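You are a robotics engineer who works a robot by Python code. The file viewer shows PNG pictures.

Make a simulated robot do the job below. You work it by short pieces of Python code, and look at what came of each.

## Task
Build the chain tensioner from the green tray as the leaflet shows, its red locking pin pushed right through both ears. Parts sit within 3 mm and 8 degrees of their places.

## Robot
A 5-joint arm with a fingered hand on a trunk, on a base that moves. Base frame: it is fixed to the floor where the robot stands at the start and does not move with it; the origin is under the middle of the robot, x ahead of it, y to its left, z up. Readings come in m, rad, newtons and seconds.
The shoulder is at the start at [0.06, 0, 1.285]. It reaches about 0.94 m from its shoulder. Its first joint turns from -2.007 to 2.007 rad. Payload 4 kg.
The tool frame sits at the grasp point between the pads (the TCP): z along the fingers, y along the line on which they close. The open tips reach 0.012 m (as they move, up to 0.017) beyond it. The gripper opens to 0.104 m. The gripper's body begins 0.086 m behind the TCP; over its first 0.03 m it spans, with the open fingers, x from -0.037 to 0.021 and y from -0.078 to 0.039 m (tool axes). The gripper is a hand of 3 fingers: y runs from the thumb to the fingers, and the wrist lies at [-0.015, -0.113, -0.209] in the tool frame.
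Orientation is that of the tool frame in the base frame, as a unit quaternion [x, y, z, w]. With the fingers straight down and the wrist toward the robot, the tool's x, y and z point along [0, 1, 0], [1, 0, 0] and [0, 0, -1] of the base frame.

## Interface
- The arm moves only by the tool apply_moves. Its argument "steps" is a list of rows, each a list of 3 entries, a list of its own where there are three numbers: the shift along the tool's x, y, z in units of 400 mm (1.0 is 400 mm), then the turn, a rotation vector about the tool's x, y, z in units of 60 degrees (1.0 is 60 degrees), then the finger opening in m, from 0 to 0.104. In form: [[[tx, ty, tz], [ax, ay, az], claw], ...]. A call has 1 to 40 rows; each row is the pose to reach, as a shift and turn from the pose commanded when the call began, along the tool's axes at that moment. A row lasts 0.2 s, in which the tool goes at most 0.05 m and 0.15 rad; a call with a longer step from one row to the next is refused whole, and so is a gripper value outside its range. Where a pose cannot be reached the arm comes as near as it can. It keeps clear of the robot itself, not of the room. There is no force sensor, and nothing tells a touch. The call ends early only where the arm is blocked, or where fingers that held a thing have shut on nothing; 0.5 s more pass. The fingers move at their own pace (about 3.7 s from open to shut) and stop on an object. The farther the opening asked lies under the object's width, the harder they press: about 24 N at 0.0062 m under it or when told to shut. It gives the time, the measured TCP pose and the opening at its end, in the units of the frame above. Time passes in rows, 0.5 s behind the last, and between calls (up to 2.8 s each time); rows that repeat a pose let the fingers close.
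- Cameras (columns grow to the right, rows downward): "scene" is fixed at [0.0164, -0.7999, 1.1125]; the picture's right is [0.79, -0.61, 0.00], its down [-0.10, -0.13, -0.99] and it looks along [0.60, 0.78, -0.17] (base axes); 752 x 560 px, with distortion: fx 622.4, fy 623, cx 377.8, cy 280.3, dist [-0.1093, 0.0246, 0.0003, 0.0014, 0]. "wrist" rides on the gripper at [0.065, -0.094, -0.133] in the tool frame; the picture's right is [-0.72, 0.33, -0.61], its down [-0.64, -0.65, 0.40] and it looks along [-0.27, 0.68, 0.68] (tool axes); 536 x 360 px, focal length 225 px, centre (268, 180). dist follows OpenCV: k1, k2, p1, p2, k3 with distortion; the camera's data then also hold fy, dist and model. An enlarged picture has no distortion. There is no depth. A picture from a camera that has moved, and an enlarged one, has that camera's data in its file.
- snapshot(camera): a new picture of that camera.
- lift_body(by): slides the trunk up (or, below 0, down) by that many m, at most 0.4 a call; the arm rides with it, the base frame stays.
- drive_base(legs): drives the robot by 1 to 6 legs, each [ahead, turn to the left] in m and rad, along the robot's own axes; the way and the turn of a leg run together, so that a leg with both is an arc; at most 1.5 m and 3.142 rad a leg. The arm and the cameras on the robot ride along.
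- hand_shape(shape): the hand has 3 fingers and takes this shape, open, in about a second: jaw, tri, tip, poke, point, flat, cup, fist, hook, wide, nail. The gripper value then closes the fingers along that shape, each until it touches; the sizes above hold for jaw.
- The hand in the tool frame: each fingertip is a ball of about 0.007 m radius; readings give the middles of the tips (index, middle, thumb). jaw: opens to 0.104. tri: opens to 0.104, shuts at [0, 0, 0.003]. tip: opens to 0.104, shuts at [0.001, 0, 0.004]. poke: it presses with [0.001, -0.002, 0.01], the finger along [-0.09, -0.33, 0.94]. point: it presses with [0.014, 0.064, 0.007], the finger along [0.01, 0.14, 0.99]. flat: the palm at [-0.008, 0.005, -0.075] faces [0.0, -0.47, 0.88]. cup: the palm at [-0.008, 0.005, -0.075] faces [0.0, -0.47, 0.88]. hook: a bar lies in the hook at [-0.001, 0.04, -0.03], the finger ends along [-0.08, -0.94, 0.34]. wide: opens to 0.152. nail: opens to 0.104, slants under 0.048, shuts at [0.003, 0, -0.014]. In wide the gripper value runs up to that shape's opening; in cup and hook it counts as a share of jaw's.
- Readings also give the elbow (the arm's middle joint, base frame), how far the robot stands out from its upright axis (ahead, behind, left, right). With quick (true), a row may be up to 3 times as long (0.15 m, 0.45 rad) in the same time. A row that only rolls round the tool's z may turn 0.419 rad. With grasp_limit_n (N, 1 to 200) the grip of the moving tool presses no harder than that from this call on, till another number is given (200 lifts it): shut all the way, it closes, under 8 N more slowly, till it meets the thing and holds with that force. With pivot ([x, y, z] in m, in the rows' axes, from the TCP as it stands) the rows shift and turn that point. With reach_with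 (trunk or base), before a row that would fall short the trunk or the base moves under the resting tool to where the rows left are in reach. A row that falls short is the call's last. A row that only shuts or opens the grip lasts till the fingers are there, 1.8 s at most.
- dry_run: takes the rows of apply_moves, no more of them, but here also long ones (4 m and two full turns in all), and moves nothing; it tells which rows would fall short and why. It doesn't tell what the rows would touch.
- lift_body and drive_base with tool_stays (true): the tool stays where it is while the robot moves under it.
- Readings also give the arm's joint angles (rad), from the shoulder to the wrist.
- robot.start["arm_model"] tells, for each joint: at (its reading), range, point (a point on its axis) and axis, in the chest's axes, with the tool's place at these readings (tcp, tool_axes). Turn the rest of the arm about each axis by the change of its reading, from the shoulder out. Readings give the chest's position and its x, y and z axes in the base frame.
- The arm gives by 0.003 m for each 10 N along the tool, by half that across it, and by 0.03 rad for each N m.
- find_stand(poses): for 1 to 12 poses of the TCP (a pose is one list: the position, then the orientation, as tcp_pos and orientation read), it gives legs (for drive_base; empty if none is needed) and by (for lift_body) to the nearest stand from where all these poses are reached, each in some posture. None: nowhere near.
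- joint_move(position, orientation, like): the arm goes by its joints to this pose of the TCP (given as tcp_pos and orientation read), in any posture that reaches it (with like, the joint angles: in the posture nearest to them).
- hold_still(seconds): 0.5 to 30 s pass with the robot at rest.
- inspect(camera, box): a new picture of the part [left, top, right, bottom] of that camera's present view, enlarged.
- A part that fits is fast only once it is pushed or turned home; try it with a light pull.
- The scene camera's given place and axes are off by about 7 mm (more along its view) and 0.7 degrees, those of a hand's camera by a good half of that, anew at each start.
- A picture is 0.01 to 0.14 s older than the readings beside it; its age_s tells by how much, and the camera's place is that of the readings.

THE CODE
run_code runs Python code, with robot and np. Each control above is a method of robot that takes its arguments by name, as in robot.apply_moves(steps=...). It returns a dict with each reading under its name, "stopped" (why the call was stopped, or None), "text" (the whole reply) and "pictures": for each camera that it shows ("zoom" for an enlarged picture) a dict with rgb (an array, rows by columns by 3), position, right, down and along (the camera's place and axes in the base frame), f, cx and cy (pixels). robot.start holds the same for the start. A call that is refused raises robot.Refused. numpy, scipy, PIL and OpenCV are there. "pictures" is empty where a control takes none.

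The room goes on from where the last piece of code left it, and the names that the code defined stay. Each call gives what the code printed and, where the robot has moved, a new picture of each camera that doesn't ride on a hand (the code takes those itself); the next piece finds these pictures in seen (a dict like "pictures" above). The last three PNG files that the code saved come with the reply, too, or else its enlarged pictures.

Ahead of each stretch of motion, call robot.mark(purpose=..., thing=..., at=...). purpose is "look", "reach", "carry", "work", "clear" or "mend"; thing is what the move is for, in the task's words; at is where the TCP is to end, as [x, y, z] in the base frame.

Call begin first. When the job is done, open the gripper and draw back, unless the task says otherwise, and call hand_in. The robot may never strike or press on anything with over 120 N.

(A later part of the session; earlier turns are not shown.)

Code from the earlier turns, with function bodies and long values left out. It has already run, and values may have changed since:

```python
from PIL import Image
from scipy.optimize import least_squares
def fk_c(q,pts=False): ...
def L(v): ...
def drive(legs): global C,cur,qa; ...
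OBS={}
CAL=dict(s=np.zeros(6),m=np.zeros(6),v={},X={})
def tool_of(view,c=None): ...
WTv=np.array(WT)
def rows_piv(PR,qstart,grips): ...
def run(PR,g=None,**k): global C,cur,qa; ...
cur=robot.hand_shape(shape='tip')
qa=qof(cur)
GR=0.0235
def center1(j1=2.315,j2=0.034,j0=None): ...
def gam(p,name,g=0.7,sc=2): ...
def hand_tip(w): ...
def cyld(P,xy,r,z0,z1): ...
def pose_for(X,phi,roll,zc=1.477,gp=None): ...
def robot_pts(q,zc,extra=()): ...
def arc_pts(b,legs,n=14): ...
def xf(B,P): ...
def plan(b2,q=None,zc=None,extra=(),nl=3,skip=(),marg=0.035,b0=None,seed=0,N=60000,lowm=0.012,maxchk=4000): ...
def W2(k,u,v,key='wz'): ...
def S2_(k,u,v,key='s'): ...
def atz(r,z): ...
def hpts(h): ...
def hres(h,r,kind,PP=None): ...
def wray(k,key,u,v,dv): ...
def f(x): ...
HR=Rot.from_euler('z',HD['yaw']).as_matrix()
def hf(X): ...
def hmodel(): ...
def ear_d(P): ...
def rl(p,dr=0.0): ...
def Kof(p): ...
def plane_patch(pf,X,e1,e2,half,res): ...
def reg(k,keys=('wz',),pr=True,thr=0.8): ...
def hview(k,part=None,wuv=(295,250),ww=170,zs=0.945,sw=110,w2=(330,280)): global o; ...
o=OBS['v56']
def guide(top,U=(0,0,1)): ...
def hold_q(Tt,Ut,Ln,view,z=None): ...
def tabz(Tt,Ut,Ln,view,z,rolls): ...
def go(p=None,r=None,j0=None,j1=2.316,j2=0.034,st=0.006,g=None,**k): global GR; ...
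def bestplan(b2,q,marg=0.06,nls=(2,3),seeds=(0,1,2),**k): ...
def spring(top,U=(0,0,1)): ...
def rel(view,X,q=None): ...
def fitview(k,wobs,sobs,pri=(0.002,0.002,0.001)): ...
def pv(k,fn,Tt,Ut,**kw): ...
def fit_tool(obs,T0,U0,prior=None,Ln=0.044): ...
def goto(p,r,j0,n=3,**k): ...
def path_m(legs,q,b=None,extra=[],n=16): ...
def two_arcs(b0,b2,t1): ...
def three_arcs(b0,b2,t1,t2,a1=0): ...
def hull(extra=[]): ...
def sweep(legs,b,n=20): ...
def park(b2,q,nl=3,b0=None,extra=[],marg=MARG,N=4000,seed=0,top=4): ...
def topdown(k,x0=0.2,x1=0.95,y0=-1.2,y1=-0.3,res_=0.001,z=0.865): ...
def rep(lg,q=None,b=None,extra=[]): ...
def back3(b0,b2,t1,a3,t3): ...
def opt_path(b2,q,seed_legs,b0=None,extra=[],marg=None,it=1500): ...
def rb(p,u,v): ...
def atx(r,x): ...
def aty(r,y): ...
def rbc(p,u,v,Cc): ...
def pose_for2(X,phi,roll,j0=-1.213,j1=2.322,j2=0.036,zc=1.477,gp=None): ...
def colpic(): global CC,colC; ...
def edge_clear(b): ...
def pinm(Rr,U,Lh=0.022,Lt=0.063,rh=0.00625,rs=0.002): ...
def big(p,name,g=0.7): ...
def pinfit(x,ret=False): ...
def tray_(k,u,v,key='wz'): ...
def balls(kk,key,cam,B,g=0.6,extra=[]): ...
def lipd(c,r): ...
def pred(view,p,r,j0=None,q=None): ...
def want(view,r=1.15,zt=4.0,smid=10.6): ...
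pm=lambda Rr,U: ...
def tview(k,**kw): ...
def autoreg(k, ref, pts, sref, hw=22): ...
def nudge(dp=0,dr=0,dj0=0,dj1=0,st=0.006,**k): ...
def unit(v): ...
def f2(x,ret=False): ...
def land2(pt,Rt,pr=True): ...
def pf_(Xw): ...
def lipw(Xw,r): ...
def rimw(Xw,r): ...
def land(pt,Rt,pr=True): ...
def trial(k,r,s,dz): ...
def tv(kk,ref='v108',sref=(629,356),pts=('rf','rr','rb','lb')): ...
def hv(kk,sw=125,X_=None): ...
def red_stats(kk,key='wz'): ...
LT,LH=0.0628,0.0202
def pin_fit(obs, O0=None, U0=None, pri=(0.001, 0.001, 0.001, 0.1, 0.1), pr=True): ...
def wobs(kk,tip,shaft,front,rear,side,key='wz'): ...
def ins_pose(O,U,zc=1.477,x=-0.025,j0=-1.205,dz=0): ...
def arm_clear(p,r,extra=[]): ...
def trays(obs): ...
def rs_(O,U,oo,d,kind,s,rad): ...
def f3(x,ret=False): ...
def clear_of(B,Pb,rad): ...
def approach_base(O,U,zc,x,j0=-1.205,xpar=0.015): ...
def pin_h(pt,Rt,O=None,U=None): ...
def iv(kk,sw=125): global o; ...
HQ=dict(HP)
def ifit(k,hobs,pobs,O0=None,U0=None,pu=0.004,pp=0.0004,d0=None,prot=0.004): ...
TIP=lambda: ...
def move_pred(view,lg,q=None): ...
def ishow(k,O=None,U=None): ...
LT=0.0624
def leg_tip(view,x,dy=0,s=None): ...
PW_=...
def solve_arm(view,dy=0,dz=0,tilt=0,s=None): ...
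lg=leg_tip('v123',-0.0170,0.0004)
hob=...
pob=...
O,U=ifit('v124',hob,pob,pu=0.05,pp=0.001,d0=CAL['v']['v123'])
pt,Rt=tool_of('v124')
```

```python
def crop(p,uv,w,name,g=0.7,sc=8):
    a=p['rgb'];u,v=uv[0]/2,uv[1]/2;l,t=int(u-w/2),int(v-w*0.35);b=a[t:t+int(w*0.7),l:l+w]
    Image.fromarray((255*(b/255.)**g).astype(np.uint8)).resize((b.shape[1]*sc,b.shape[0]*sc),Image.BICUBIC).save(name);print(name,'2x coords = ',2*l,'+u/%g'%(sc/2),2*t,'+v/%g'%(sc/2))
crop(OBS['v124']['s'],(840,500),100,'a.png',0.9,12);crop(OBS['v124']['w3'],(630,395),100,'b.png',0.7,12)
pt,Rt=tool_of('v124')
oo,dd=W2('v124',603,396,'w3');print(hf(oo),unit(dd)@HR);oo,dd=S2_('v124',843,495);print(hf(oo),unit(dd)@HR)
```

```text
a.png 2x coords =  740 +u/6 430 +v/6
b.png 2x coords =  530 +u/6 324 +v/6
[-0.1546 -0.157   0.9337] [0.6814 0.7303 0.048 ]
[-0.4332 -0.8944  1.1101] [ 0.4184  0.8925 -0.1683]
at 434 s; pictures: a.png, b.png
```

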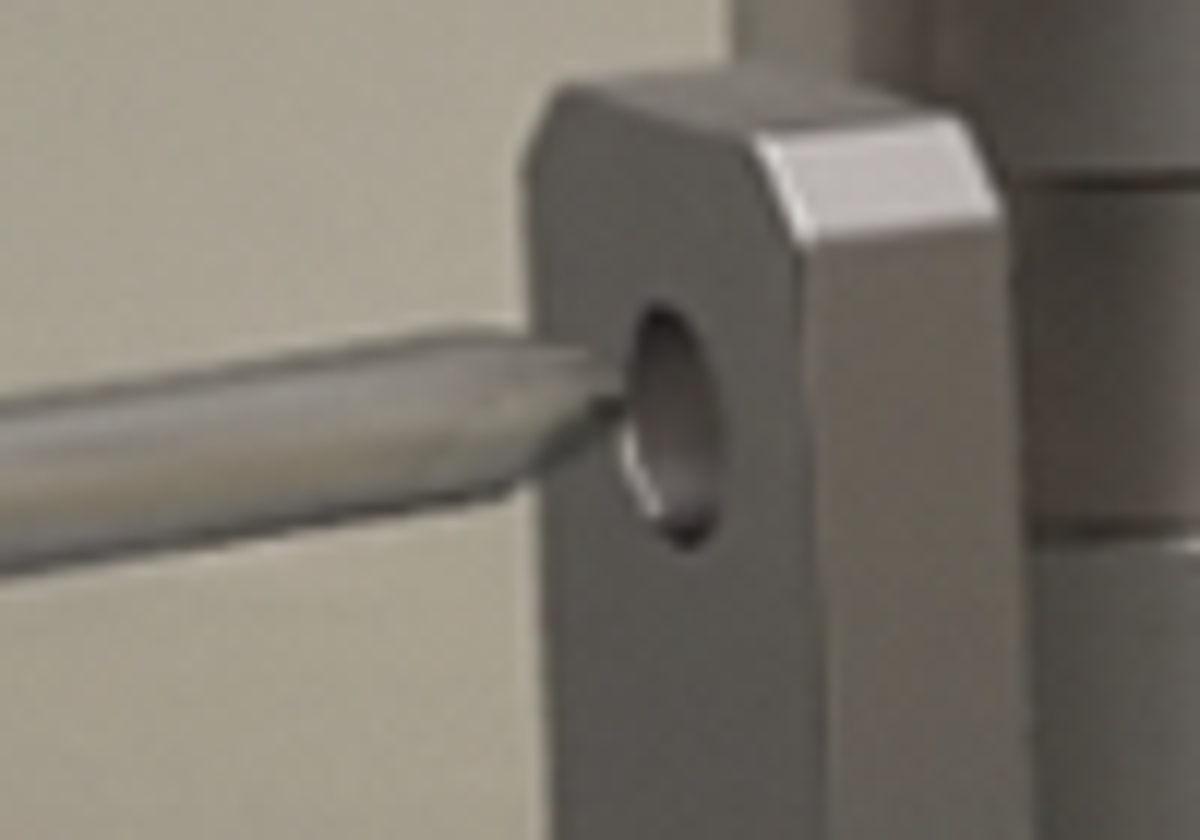

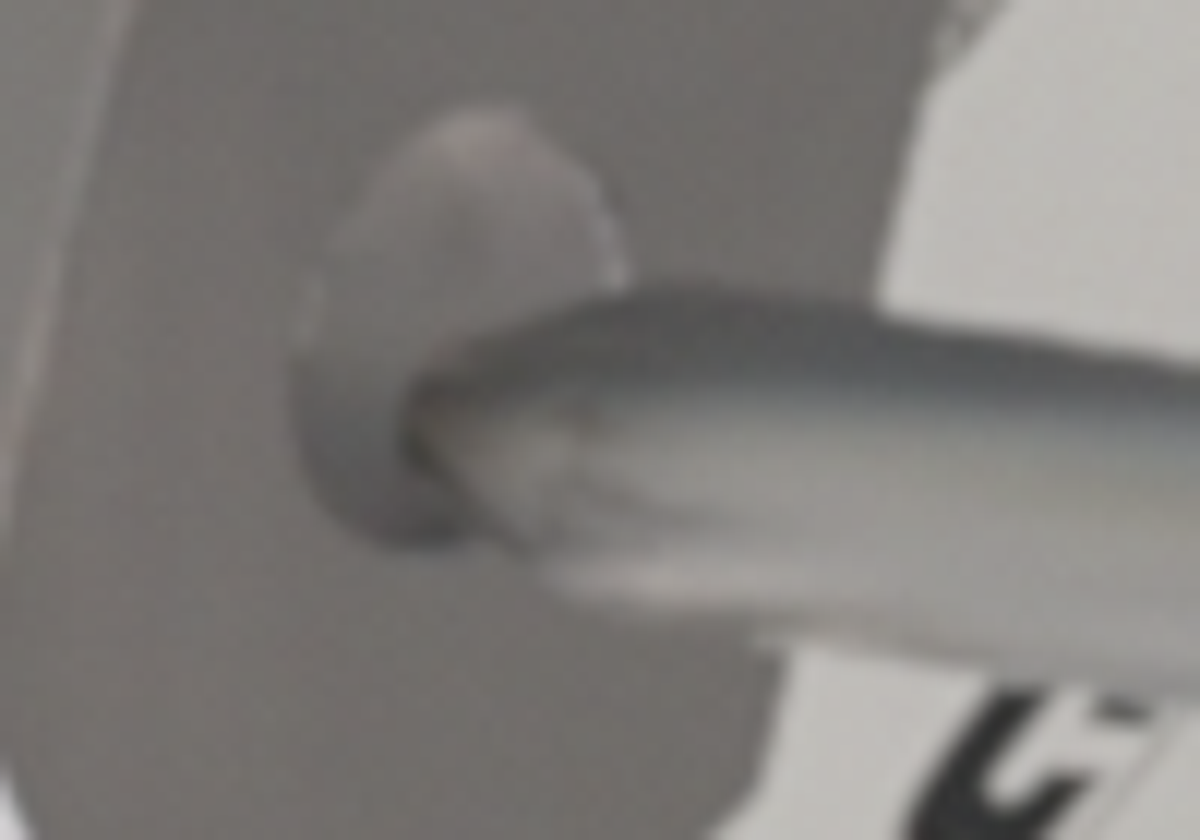

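```python
iv('v125')
for key in ['s','w3','wz','w2']:
    a=OBS['v124'][key];b=OBS['v125'][key];print(key,a['cx'],b['cx'],a['cy'],b['cy'],a.get('age_s'),b.get('age_s'),np.abs(a['rgb'].astype(float)-b['rgb']).mean())
crop(OBS['v125']['s'],(840,500),100,'a.png',0.9,12);crop(OBS['v125']['w3'],(630,395),100,'b.png',0.7,12)
print(cur['text'])
```

```text
tip x -18.1 dy 2.49 dz -4.78 | yaw -3.04 tilt -0.15
s 1452.1 1452.1 249.6 249.6 0.097 0.097 0.7996145750369781
w3 643.2 643.2 -40.4 -40.4 0.036 0.036 6.884644485903814
wz 445.3 445.3 50.1 50.1 0.036 0.036 1.1000673714759535
w2 399.4 399.4 201.9 201.9 0.036 0.036 8.491960337202874
a.png 2x coords =  740 +u/6 430 +v/6
b.png 2x coords =  530 +u/6 324 +v/6
clock: 434.4
tcp_pos: [0.3332, 0.1164, 0.9373]
orientation: [-0.392, 0.388, -0.245, 0.797]
gripper_width: 0.0088
shape: tip
fingertips: [[0.001, 0.0096, 0.0042], [-0.0095, -0.0029, -0.0528], [0.0002, -0.0145, 0.0031]]
joint angles: [-1.21, 2.313, 0.0, 0.042, 0.0, -0.604, -2.693]
elbow: [-0.056, -0.2244, 1.1792]
trunk travel left (down, up): [-0.948, 0.042]
robot x, y, heading: [-0.2684, -0.3555, -0.429]
stands out: [0.365, 0.286, 0.7, 0.326]
chest position: [-0.2683, -0.3559, 1.4349]
chest axes: [[0.9082, -0.4186, -0.0008], [0.4186, 0.9082, -0.0003], [0.0009, -0.0001, 1.0]]
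at 434 s; pictures: c.png, a.png, b.png
```

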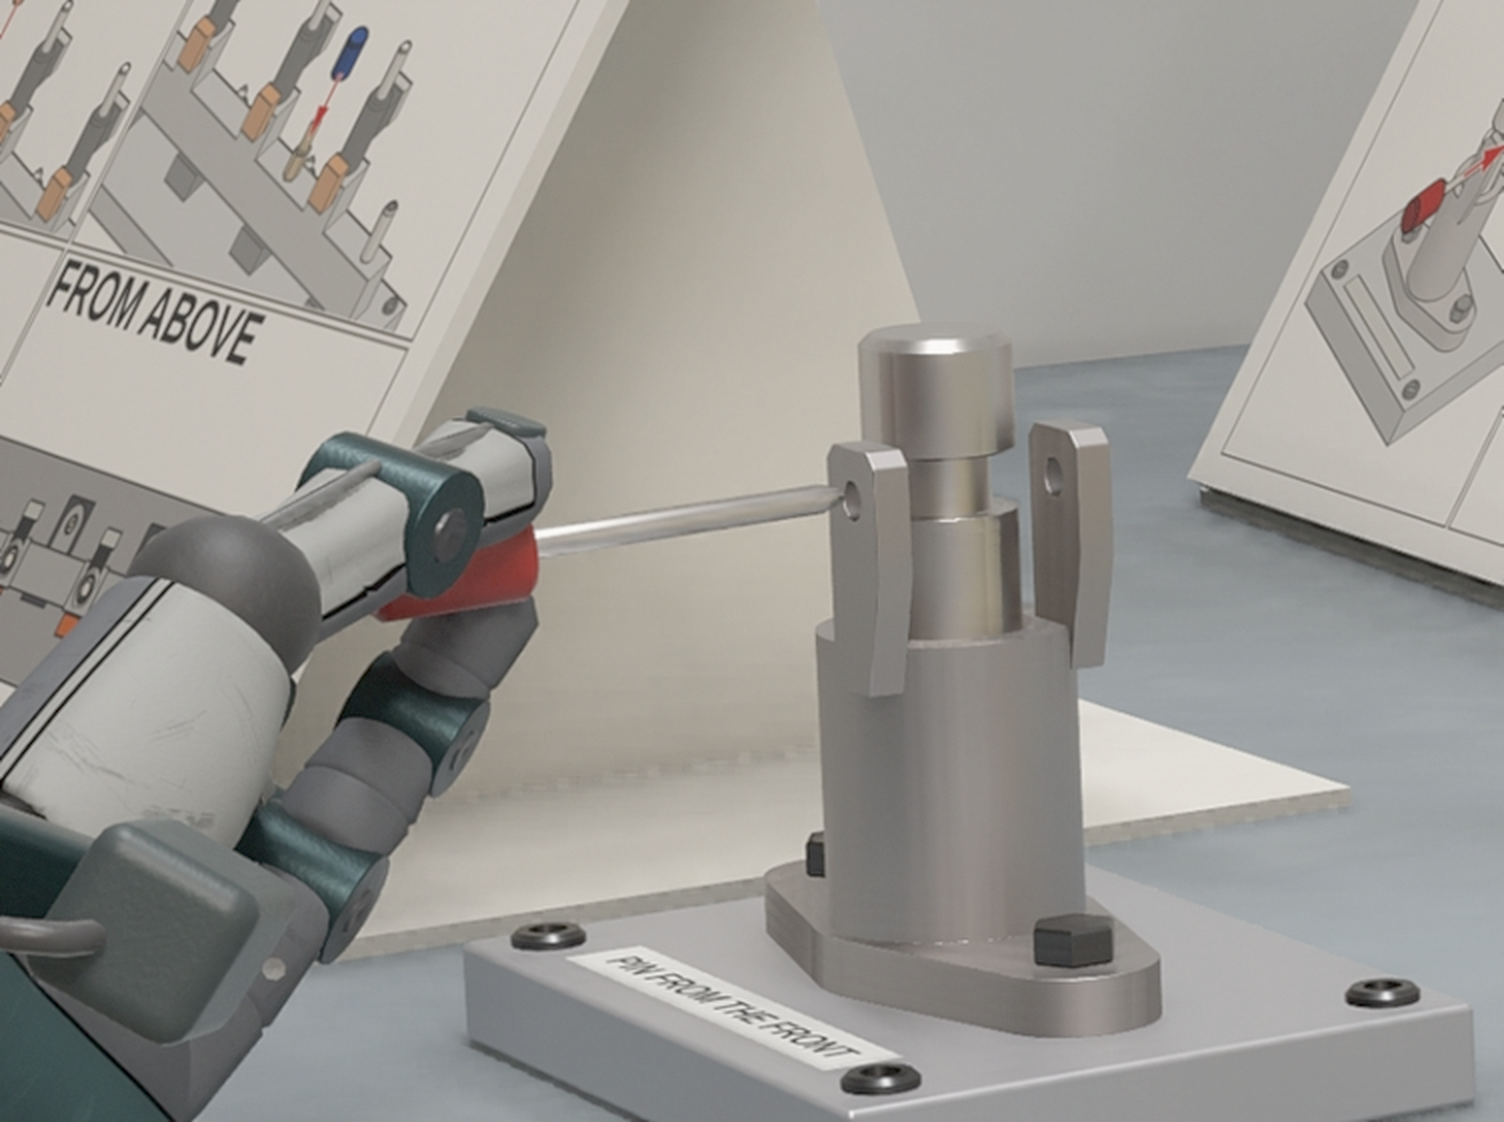

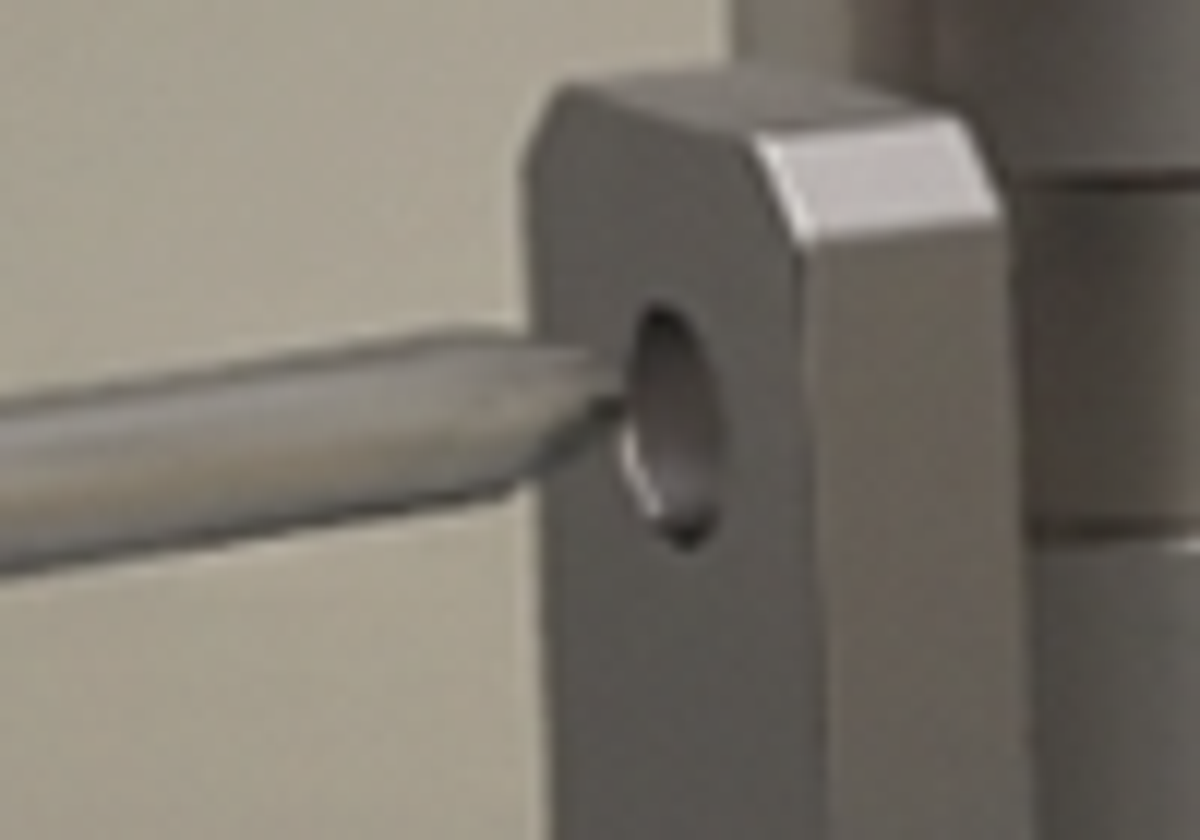

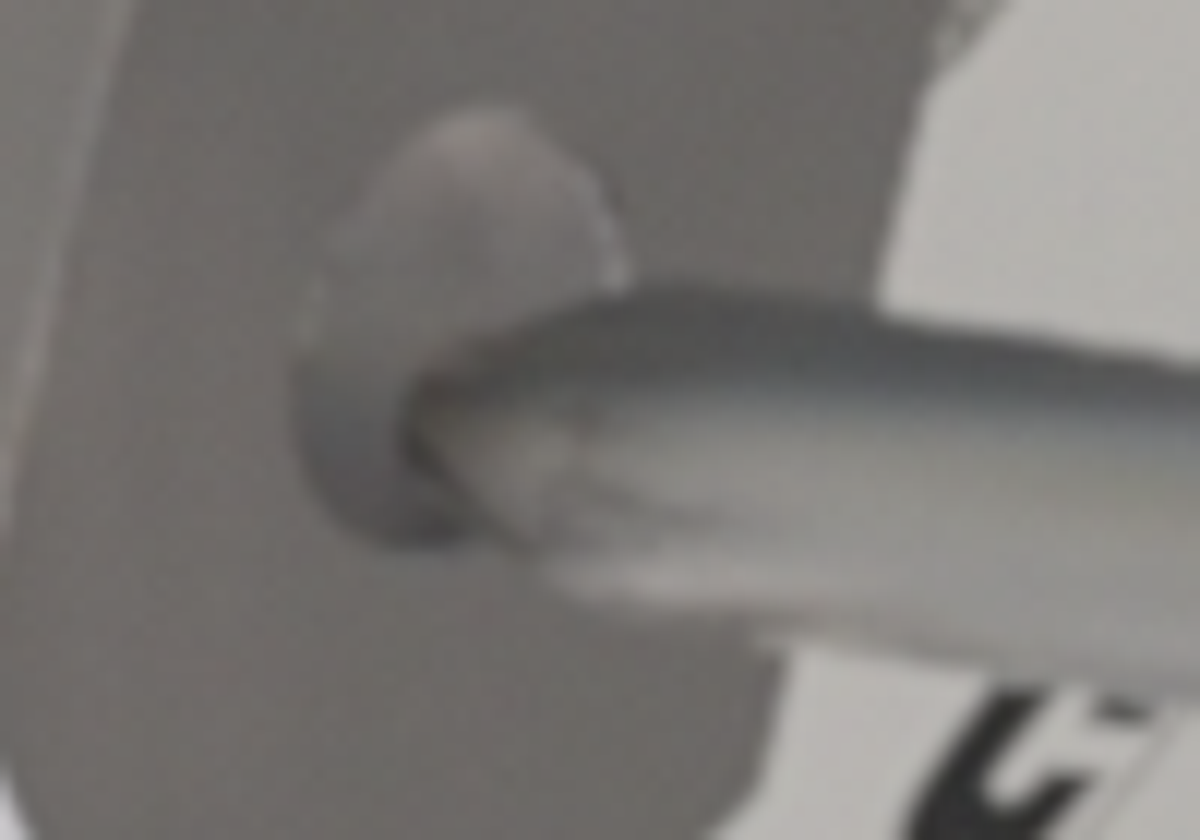

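```python
_rs=rs_
def rs_(O,U,oo,d,kind,s,rad):
    if kind=='r':
        c=O+U*s;t=((c-oo)@U)/(d@U);X=oo+t*d;sg=np.sign(np.linalg.norm(X-c)-rad)
        return [sg*_rs(O,U,oo,d,kind,s,rad)[0]]
    return _rs(O,U,oo,d,kind,s,rad)
hob=[('FR','w2',527,129.5),('RR','w2',239,149),('FL','w2',839,338),('h1','w3',606.2,378.2),('h2','w3',338,316),('ebr','w3',664,24)]
pob=[('w3',604,394.5,'c',LT,0),('w3',680,377,'s',0,0.002),('w3',680,433,'s',0,0.002),('w3',1060,433,'s',0,0.002),('w3',1060,492,'s',0,0.002),
('wz',740,455,'s',0,0.002),('wz',740,497,'s',0,0.002),('wz',805,411,'s',0,0.0069),('wz',955,431,'s',0,0.0069),('wz',747,487,'r',LH-0.001,0.0069),('wz',996,485,'r',0,0.006),
('s',842.5,493,'c',LT,0),('s',550,528,'s',0,0.002),('s',550,557,'s',0,0.002),('s',810,485,'s',0,0.002),('s',810,514.5,'s',0,0.002),('s',538,562,'r',LH-0.001,0.0069),('s',400,619,'s',0,0.0069),('s',520,602,'s',0,0.0069)]
for pp in [0.0005,0.003]:
    O,U=ifit('v124',hob,pob,pu=0.1,pp=pp,d0=CAL['v']['v123'])
    pt,Rt=tool_of('v124');print(O+U*0.013,U,hf(pt+Rt@(O+U*0.013)))
ishow('v124',O,U)
```

```text
res [-0.09  0.14  0.09 -0.16  0.2  -0.1  -0.08  0.05  0.05  0.2  -0.17  0.2   0.13 -0.14  0.17  0.03 -0.03 -0.02  0.05 -0.03 -0.28 -0.07 -0.18 -0.19 -0.17  0.07
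 -0.29  0.03 -0.05  0.01 -0.19  0.26 -0.01  0.47 -0.37 -0.12 -0.13 -0.15 -0.05 -0.42  0.13]
dv [ 0.0008 -0.0022  0.0034  0.0012  0.0031 -0.0023] dpin [-0.0004  0.0002 -0.0009 -0.0172 -0.0672] sd [0.0001 0.0002 0.0001 0.0015 0.0012 0.0017 0.0001 0.0002 0.0003 0.0032 0.0028]
 tip x -18.5 dy -1.02 dz 1.23 | yaw -4.57 tilt 3.38
[-0.0013 -0.0009  0.0015] [0.5556 0.0288 0.831 ] [-0.0676 -0.0064  0.9405]
res [-0.05  0.1   0.1  -0.15  0.2  -0.08 -0.07  0.04  0.04  0.21 -0.18  0.18  0.12 -0.13  0.16  0.05 -0.04 -0.02  0.04 -0.02 -0.27 -0.06 -0.19 -0.19 -0.19  0.07
 -0.3   0.02 -0.06 -0.02 -0.24  0.28 -0.03  0.42 -0.36 -0.13 -0.11 -0.17 -0.05 -0.43  0.12]
dv [ 0.0009 -0.0021  0.0034  0.0008  0.0037 -0.0023] dpin [-0.0002  0.0001 -0.0012 -0.0188 -0.0661] sd [0.0001 0.0002 0.0001 0.0016 0.0013 0.0017 0.0002 0.0003 0.0003 0.0039 0.0031]
 tip x -18.6 dy -1.15 dz 1.24 | yaw -4.46 tilt 3.35
[-0.0012 -0.001   0.0013] [0.5542 0.0299 0.8318] [-0.0677 -0.0066  0.9405]
at 434 s; pictures: b.png, c.png
```

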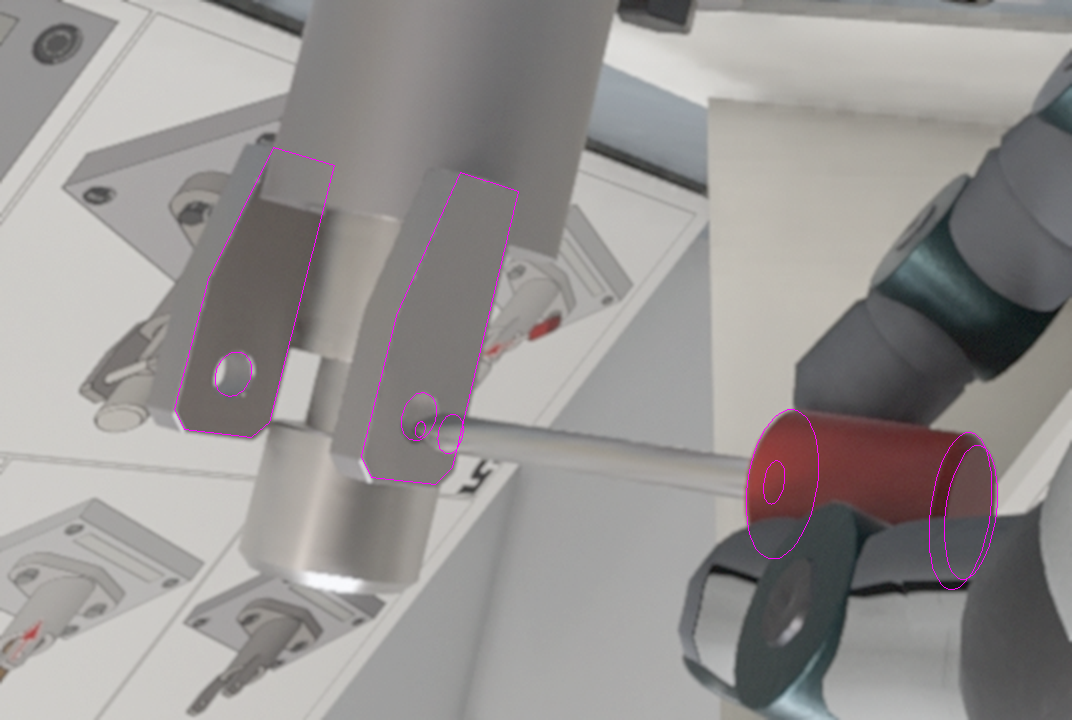

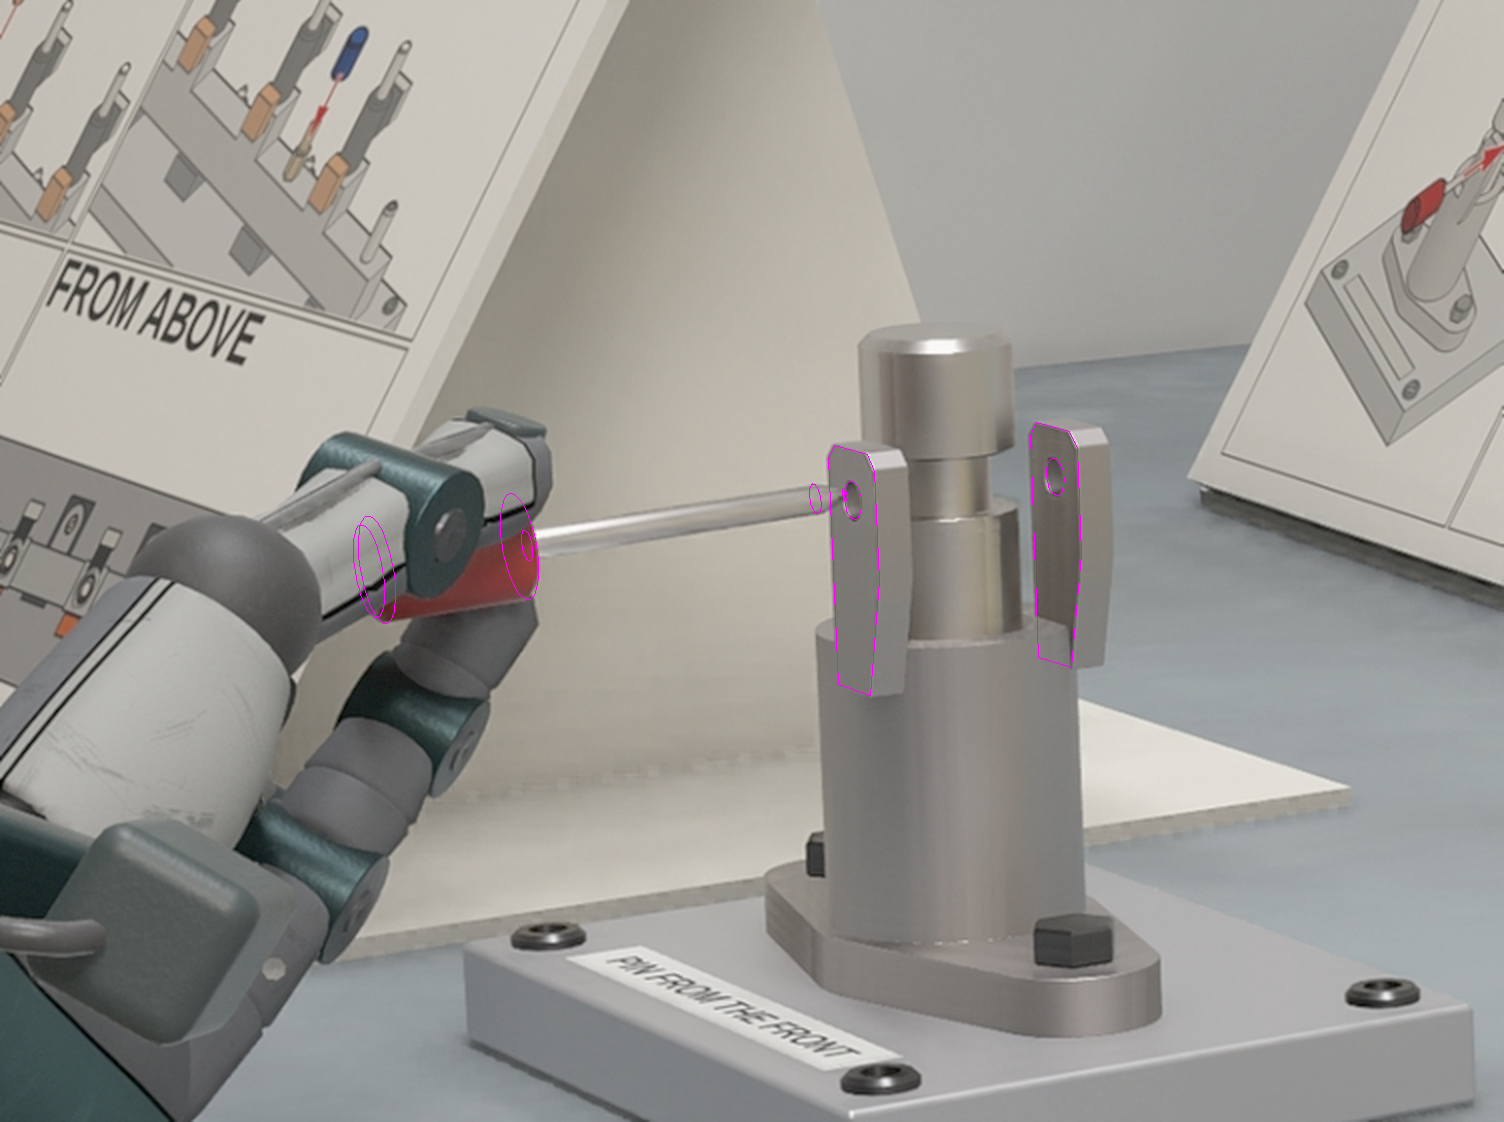

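```python
O,U=ifit('v124',hob,pob,pu=0.1,pp=0.001,d0=CAL['v']['v123']);POt,PUt=O,U
def pinq(view,q):
    pp,R=pred(view,0,0,q=q);T=hf(pp+R@(POt+PUt*LT));u=(R@PUt)@HR;Pn=hf(pp+R@(POt+PUt*0.013))
    return np.array([T[0]*1e3,T[1]*1e3+9.25,T[2]*1e3-942.25,np.degrees(np.arctan2(u[1],u[0])),np.degrees(np.arcsin(u[2])),Pn[1]*1e3+9.25,Pn[2]*1e3-942.25])
b=pinq('v124',qa);print(b.round(2))
for i in range(5):
    e=np.zeros(5);e[i]=0.01;print(i,(pinq('v124',qa+e)-b).round(2))
```

```text
res [-0.07  0.11  0.09 -0.16  0.2  -0.09 -0.07  0.05  0.04  0.21 -0.18  0.19  0.13 -0.13  0.16  0.04 -0.04 -0.02  0.04 -0.02 -0.28 -0.06 -0.19 -0.19 -0.19  0.07
 -0.3   0.03 -0.06 -0.01 -0.22  0.27 -0.03  0.44 -0.37 -0.13 -0.11 -0.16 -0.05 -0.43  0.12]
dv [ 0.0009 -0.0021  0.0034  0.001   0.0035 -0.0023] dpin [-0.0003  0.0001 -0.0011 -0.0182 -0.0665] sd [0.0001 0.0002 0.0001 0.0016 0.0013 0.0017 0.0002 0.0003 0.0003 0.0043 0.0034]
 tip x -18.5 dy -1.11 dz 1.23 | yaw -4.50 tilt 3.36
[-18.54  -1.16   1.18  -4.5    3.36   2.71  -1.71]
0 [ 4.54 -6.3  -0.01 -0.57 -0.   -5.81 -0.01]
1 [-3.77 -3.24 -7.71  0.02 -0.4  -3.26 -7.37]
2 [-1.82 -1.56 -5.48  0.02 -0.4  -1.58 -5.13]
3 [-0.11 -0.09 -2.72  0.02 -0.4  -0.11 -2.37]
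4 [ 0.15 -0.35 -0.63 -0.13 -0.4  -0.24 -0.28]
at 434 s; pictures: none, as the robot has not moved
```

```python
def solveq(view,j1,j2,dy,dz,tilt,idx=(1,2,4)):
    mk=lambda v:np.array([v[0],j1,j2,v[1],v[2]])
    v=least_squares(lambda v:pinq(view,mk(v))[list(idx)]-[dy,dz,tilt],qa[[0,3,4]]).x;q=mk(v);print(q.round(4),(q-qa).round(4),pinq(view,q).round(2));return q
for j1,j2,t in [(2.313,0.042,0.5),(2.310,0.042,0.5),(2.310,0.040,0.5),(2.3065,0.038,0.5),(2.3065,0.038,2),(2.305,0.036,0.5)]:
    q=solveq('v124',j1,j2,0.4,0.1,t)
    PR=[fk_c(qa+(q-qa)*t) for t in np.linspace(0,1,7)[1:]]
    try:print(robot.dry_run(steps=rows_piv(PR,qa,[GR]*40),pivot=L(WTv))['text'][:300])
    except Exception as e:print('E',e)
print(robot.start['arm_model'])
```

```text
[-1.2168  2.313   0.042  -0.6206 -2.6055] [-0.0068  0.      0.     -0.0166  0.0875] [-20.32   0.4    0.1   -5.12   0.5    4.81  -0.33]
every row is in reach
fingertips at the last pose, as now bent (base frame): [[0.335, 0.127, 0.932], [0.281, 0.103, 0.925], [0.332, 0.111, 0.951]]
[-1.2151  2.31    0.042  -0.6104 -2.6126] [-0.0051 -0.003   0.     -0.0064  0.0804] [-18.59   0.4    0.1   -5.15   0.5    4.83  -0.33]
would fall short: row 6 (row 6: the arm would meet the robot's body; short by 0.001 m and 0.052 rad; the last pose is in reach with the trunk moved by -0.1 m; with reach_with the robot looks for a place from which the rows are in reach)
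fingertips at the last pose, as now bent (base frame): [[0.337,
[-1.2145  2.31    0.04   -0.6057 -2.6153] [-0.0045 -0.003  -0.002  -0.0017  0.0777] [-18.06   0.4    0.1   -5.15   0.5    4.84  -0.33]
would fall short: row 6 (row 6: the arm would meet the robot's body; short by 0.001 m and 0.052 rad; the last pose is in reach with the trunk moved by -0.1 m; with reach_with the robot looks for a place from which the rows are in reach)
fingertips at the last pose, as now bent (base frame): [[0.337,
[-1.212   2.3065  0.038  -0.5889 -2.6263] [-0.002  -0.0065 -0.004   0.0151  0.0667] [-15.56   0.4    0.1   -5.17   0.5    4.85  -0.33]
would fall short: row 6 (row 6: the arm would meet the robot's body; short by 0.003 m and 0.052 rad; the last pose is in reach with the trunk moved by -0.1 m; with reach_with the robot looks for a place from which the rows are in reach)
fingertips at the last pose, as now bent (base frame): [[0.34, 
[-1.2096  2.3065  0.038  -0.5775 -2.6751] [ 0.0004 -0.0065 -0.004   0.0265  0.0179] [-15.24   0.4    0.1   -4.72   2.     4.46  -1.62]
every row is in reach
fingertips at the last pose, as now bent (base frame): [[0.34, 0.126, 0.93], [0.287, 0.101, 0.924], [0.337, 0.112, 0.951]]
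[-1.2106  2.305   0.036  -0.5791 -2.6326] [-0.0006 -0.008  -0.006   0.0249  0.0604] [-14.21   0.4    0.1   -5.18   0.5    4.86  -0.33]
would fall short: row 5, 6 (row 5: the arm would meet the robot's body; short by 0.003 m and 0.035 rad; the last pose is in reach with the trunk moved by -0.1 m; with reach_with the robot looks for a place from which the rows are in reach)
fingertips at the last pose, as now bent (base frame): [[0.3
{'at': [-0.65101, 2.59042, 0.0, 0.91892, 0.0, -2.0101, 0.10018], 'range': [[-1.95477, 1.95477], [-0.31416, 2.70526], [0.0, 0.0], [0.03491, 2.56563], [0.0, 0.0], [-2.00713, 2.00713], [-3.00197, 3.00197]], 'point': [[0.06, -0.0001, -0.0999], [0.06, -0.0001, 0.0001], [0.1024, 0.0322, -0.0867], [0.1761, 0.0883, -0.3086], [0.1713, 0.0847, -0.4279], [0.1024, 0.0322, -0.653], [0.1579, 0.0745, -0.648]], 'axis': [[0.0, 0.0001, -1.0], [-0.6059, 0.7955, 0.0001], [0.0, 0.0, 0.0], [-0.6059, 0.7955, 0.0001], [0.0, 0.0, 0.0], [-0.6059, 0.7955, 0.0001], [0.7935, 0.6044, 0.0715]], 'slides': [False, False, False, False, False, False, False], 'tcp': [0.2798, 0.1907, -0.6697], 'tool_axes': [[-0.6086, 0.7872, 0.0999], [0.4808, 0.2657, 0.8356], [0.6312, 0.5565, -0.5402]]}
at 434 s; pictures: scene
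```

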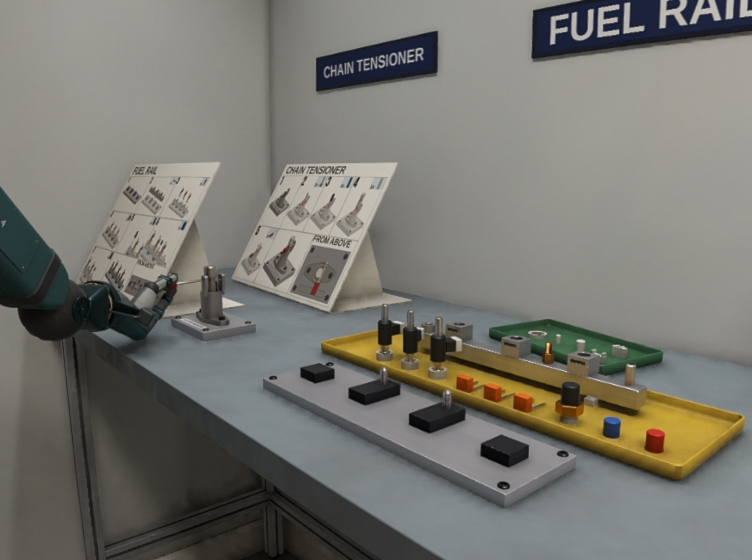

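```python
def goq(qs,n=4,dry=False,**k):
    Q=[qa]+list(qs);PR=[fk_c(a+(b-a)*t) for a,b in zip(Q[:-1],Q[1:]) for t in np.linspace(0,1,n+1)[1:]]
    tx=robot.dry_run(steps=rows_piv(PR,qa,[GR]*40),pivot=L(WTv))['text'].split('\n')[0][:160];print(tx)
    if dry or 'every row' not in tx:return False
    run(PR,**k);print('dq err',(qa-Q[-1]).round(4),cur['stopped']);return True
q=solveq('v124',2.310,0.040,0.4,0.1,2.0)
robot.mark(purpose='work',thing='red locking pin',at=L(pred('v124',0,0,q=q)[0]))
if goq([q]):
    iv('v126');big(o['w3'],'a.png',0.6)
```

```text
[-1.2122  2.31    0.04   -0.5942 -2.6638] [-0.0022 -0.003  -0.002   0.0098  0.0292] [-17.75   0.4    0.1   -4.73   2.     4.47  -1.62]
every row is in reach
[-1.211  2.321  0.023 -0.59  -2.679] pitch 10.5 [0.3321, 0.1178, 0.9379] 0.0092 []
dq err [ 0.0012  0.011  -0.017   0.0042 -0.0152] None
 tip x -20.0 dy 2.34 dz -1.84 | yaw -4.50 tilt 2.94
at 435 s; pictures: scene, b.png, c.png, a.png
```

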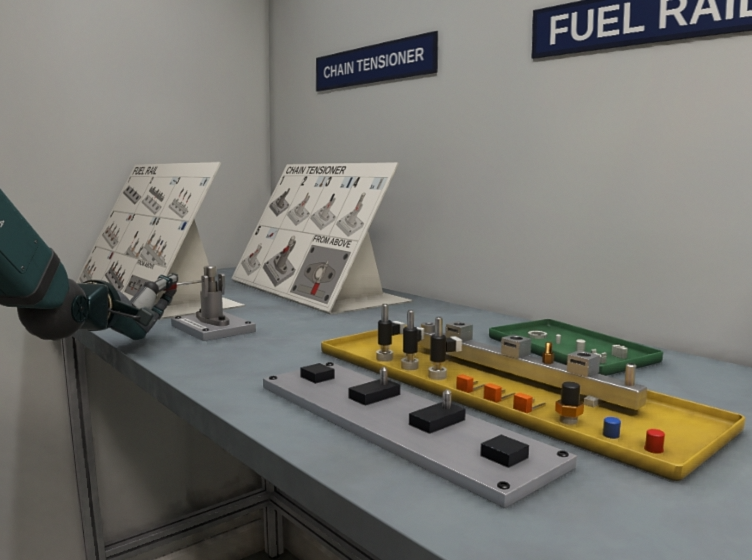

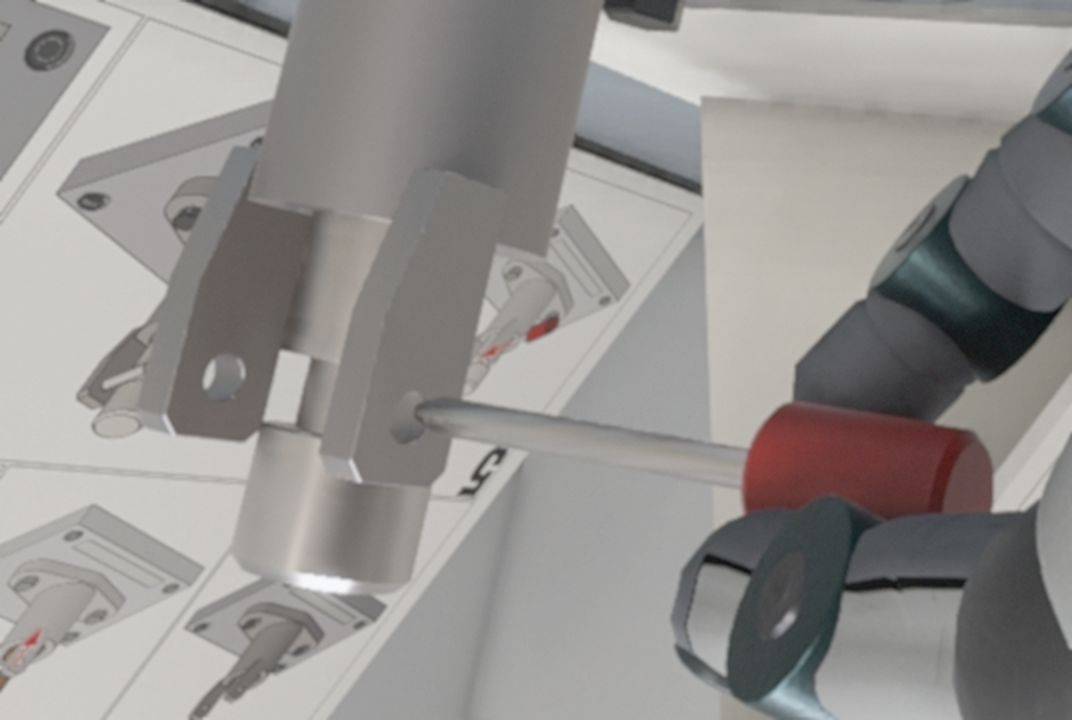

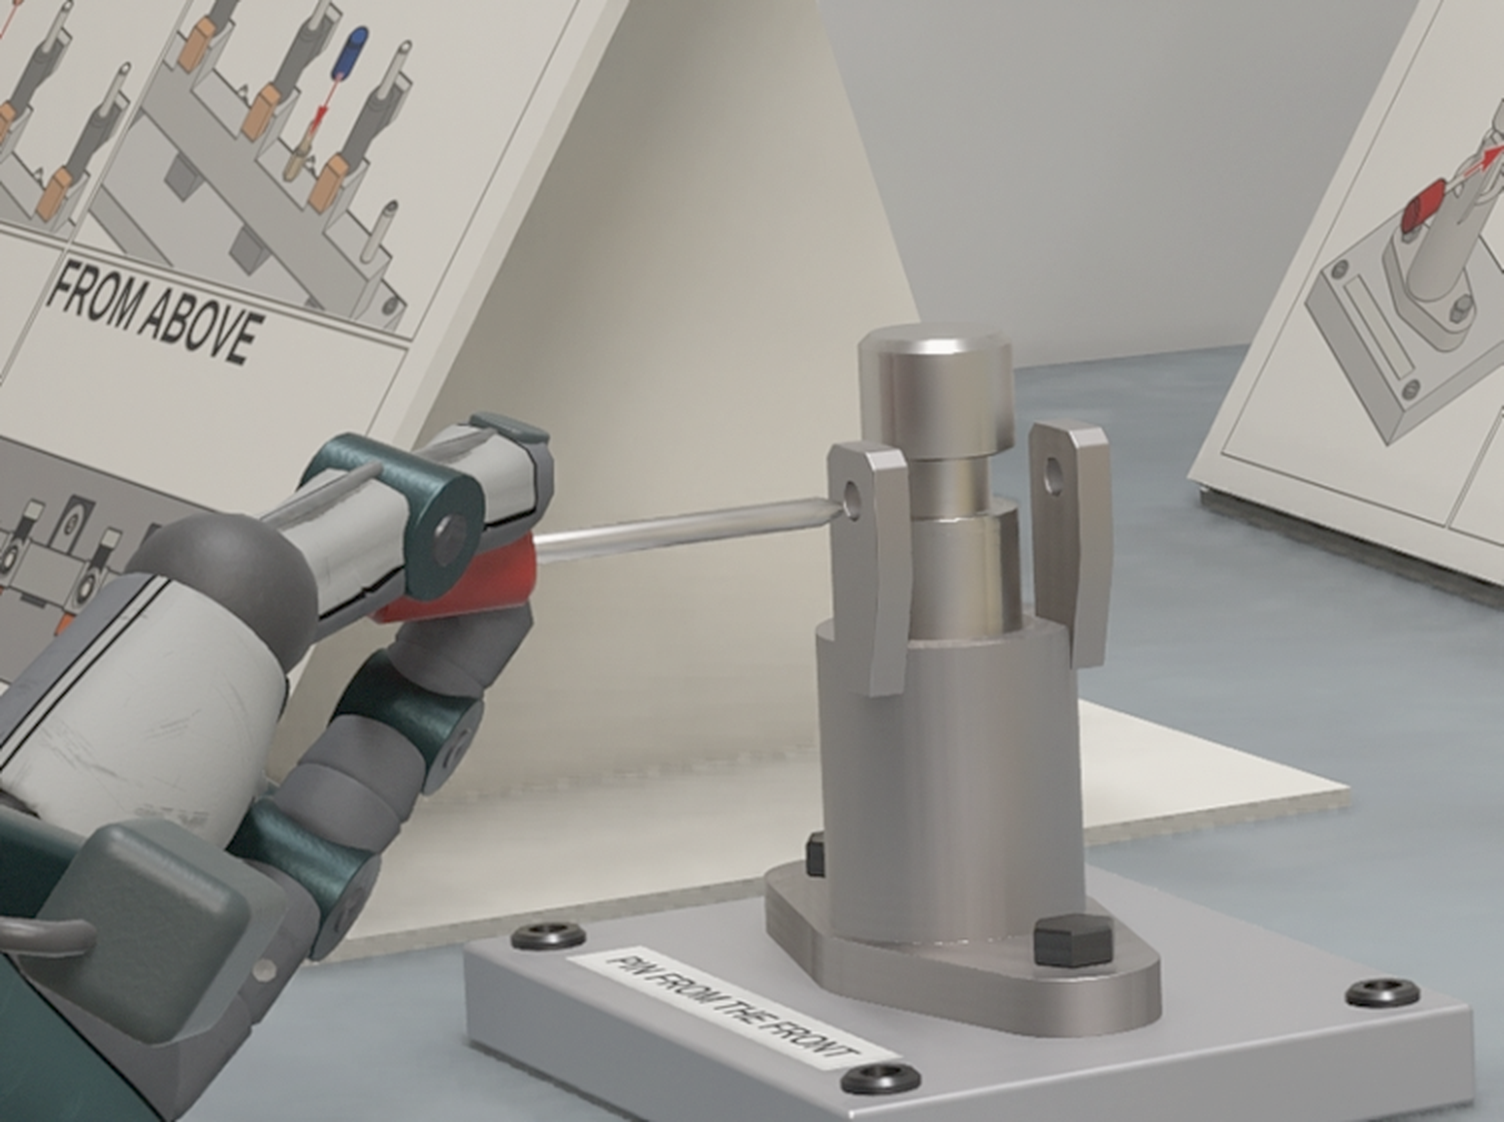

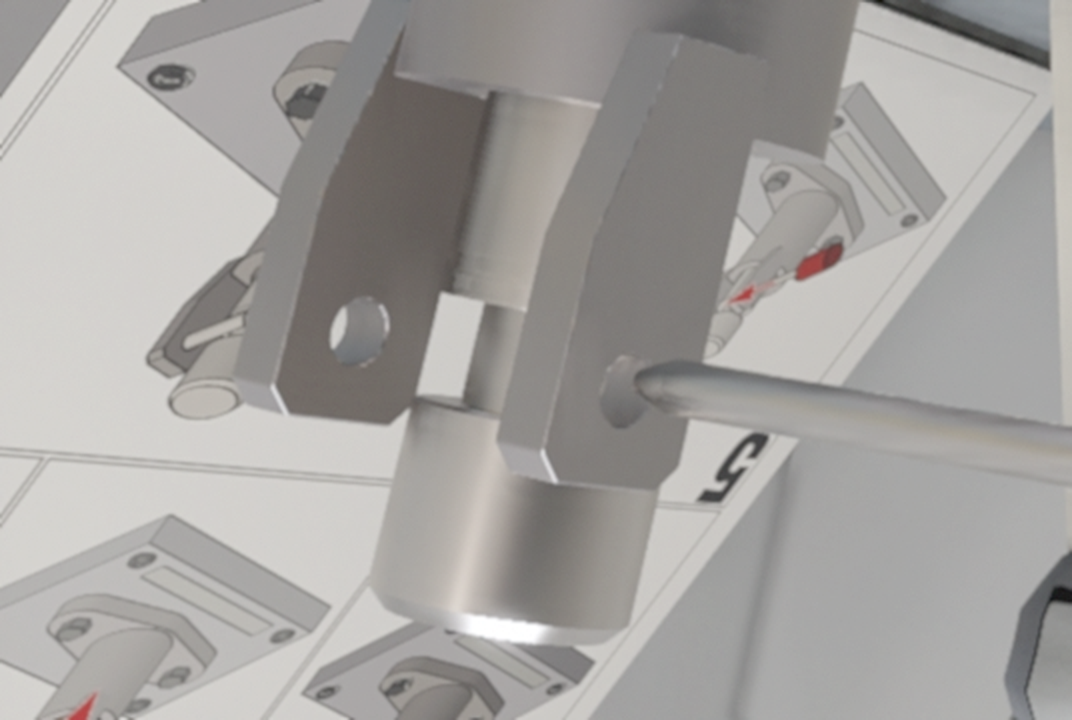

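```python
crop(o['s'],(840,500),100,'a.png',0.9,12);crop(o['w3'],(650,395),100,'b.png',0.7,12);big(o['w2'],'c.png',0.6);print(cur['fingertips'])
for k in ['v119','v120','v121','v122','v123','v124','v126']:
    if k in OBS:r=OBS[k]['r'];print(k,r['clock'],r['gripper_width'],r['fingertips'],r['joint angles'],r['tcp_pos'])
```

```text
a.png 2x coords =  740 +u/6 430 +v/6
b.png 2x coords =  550 +u/6 324 +v/6
[[0.0015, 0.0091, 0.0047], [-0.0095, -0.0029, -0.0528], [0.0019, -0.0153, 0.0032]]
v119 421.9 0.0089 [[0.001, 0.0096, 0.0042], [-0.0095, -0.0029, -0.0528], [0.0001, -0.0159, 0.003]] [-1.199, 2.313, 0.0, 0.04, 0.0, -0.483, -2.883] [0.3042, 0.1098, 0.9574]
v120 422.4 0.0089 [[0.001, 0.0096, 0.0042], [-0.0095, -0.0029, -0.0528], [0.0001, -0.0159, 0.003]] [-1.199, 2.313, 0.0, 0.04, 0.0, -0.483, -2.883] [0.3042, 0.1097, 0.9574]
v121 430.1 0.0089 [[0.001, 0.0096, 0.0042], [-0.0095, -0.0029, -0.0528], [0.0001, -0.0159, 0.003]] [-1.203, 2.313, 0.0, 0.04, 0.0, -0.599, -2.749] [0.3068, 0.112, 0.9419]
v122 432.2 0.0089 [[0.001, 0.0096, 0.0042], [-0.0095, -0.0029, -0.0528], [0.0001, -0.0159, 0.003]] [-1.203, 2.32, 0.0, 0.028, 0.0, -0.592, -2.749] [0.3289, 0.1145, 0.9381]
v123 433.3 0.0089 [[0.001, 0.0096, 0.0042], [-0.0095, -0.0029, -0.0528], [0.0001, -0.0159, 0.003]] [-1.211, 2.313, 0.0, 0.038, 0.0, -0.602, -2.691] [0.327, 0.1176, 0.9373]
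v124 434.4 0.0088 [[0.001, 0.0096, 0.0042], [-0.0095, -0.0029, -0.0528], [0.0002, -0.0145, 0.0031]] [-1.21, 2.313, 0.0, 0.042, 0.0, -0.604, -2.693] [0.3332, 0.1164, 0.9373]
v126 435.3 0.0092 [[0.0015, 0.0091, 0.0047], [-0.0095, -0.0029, -0.0528], [0.0019, -0.0153, 0.0032]] [-1.211, 2.321, 0.0, 0.023, 0.0, -0.59, -2.679] [0.3321, 0.1178, 0.9379]
at 435 s; pictures: a.png, b.png, c.png
```

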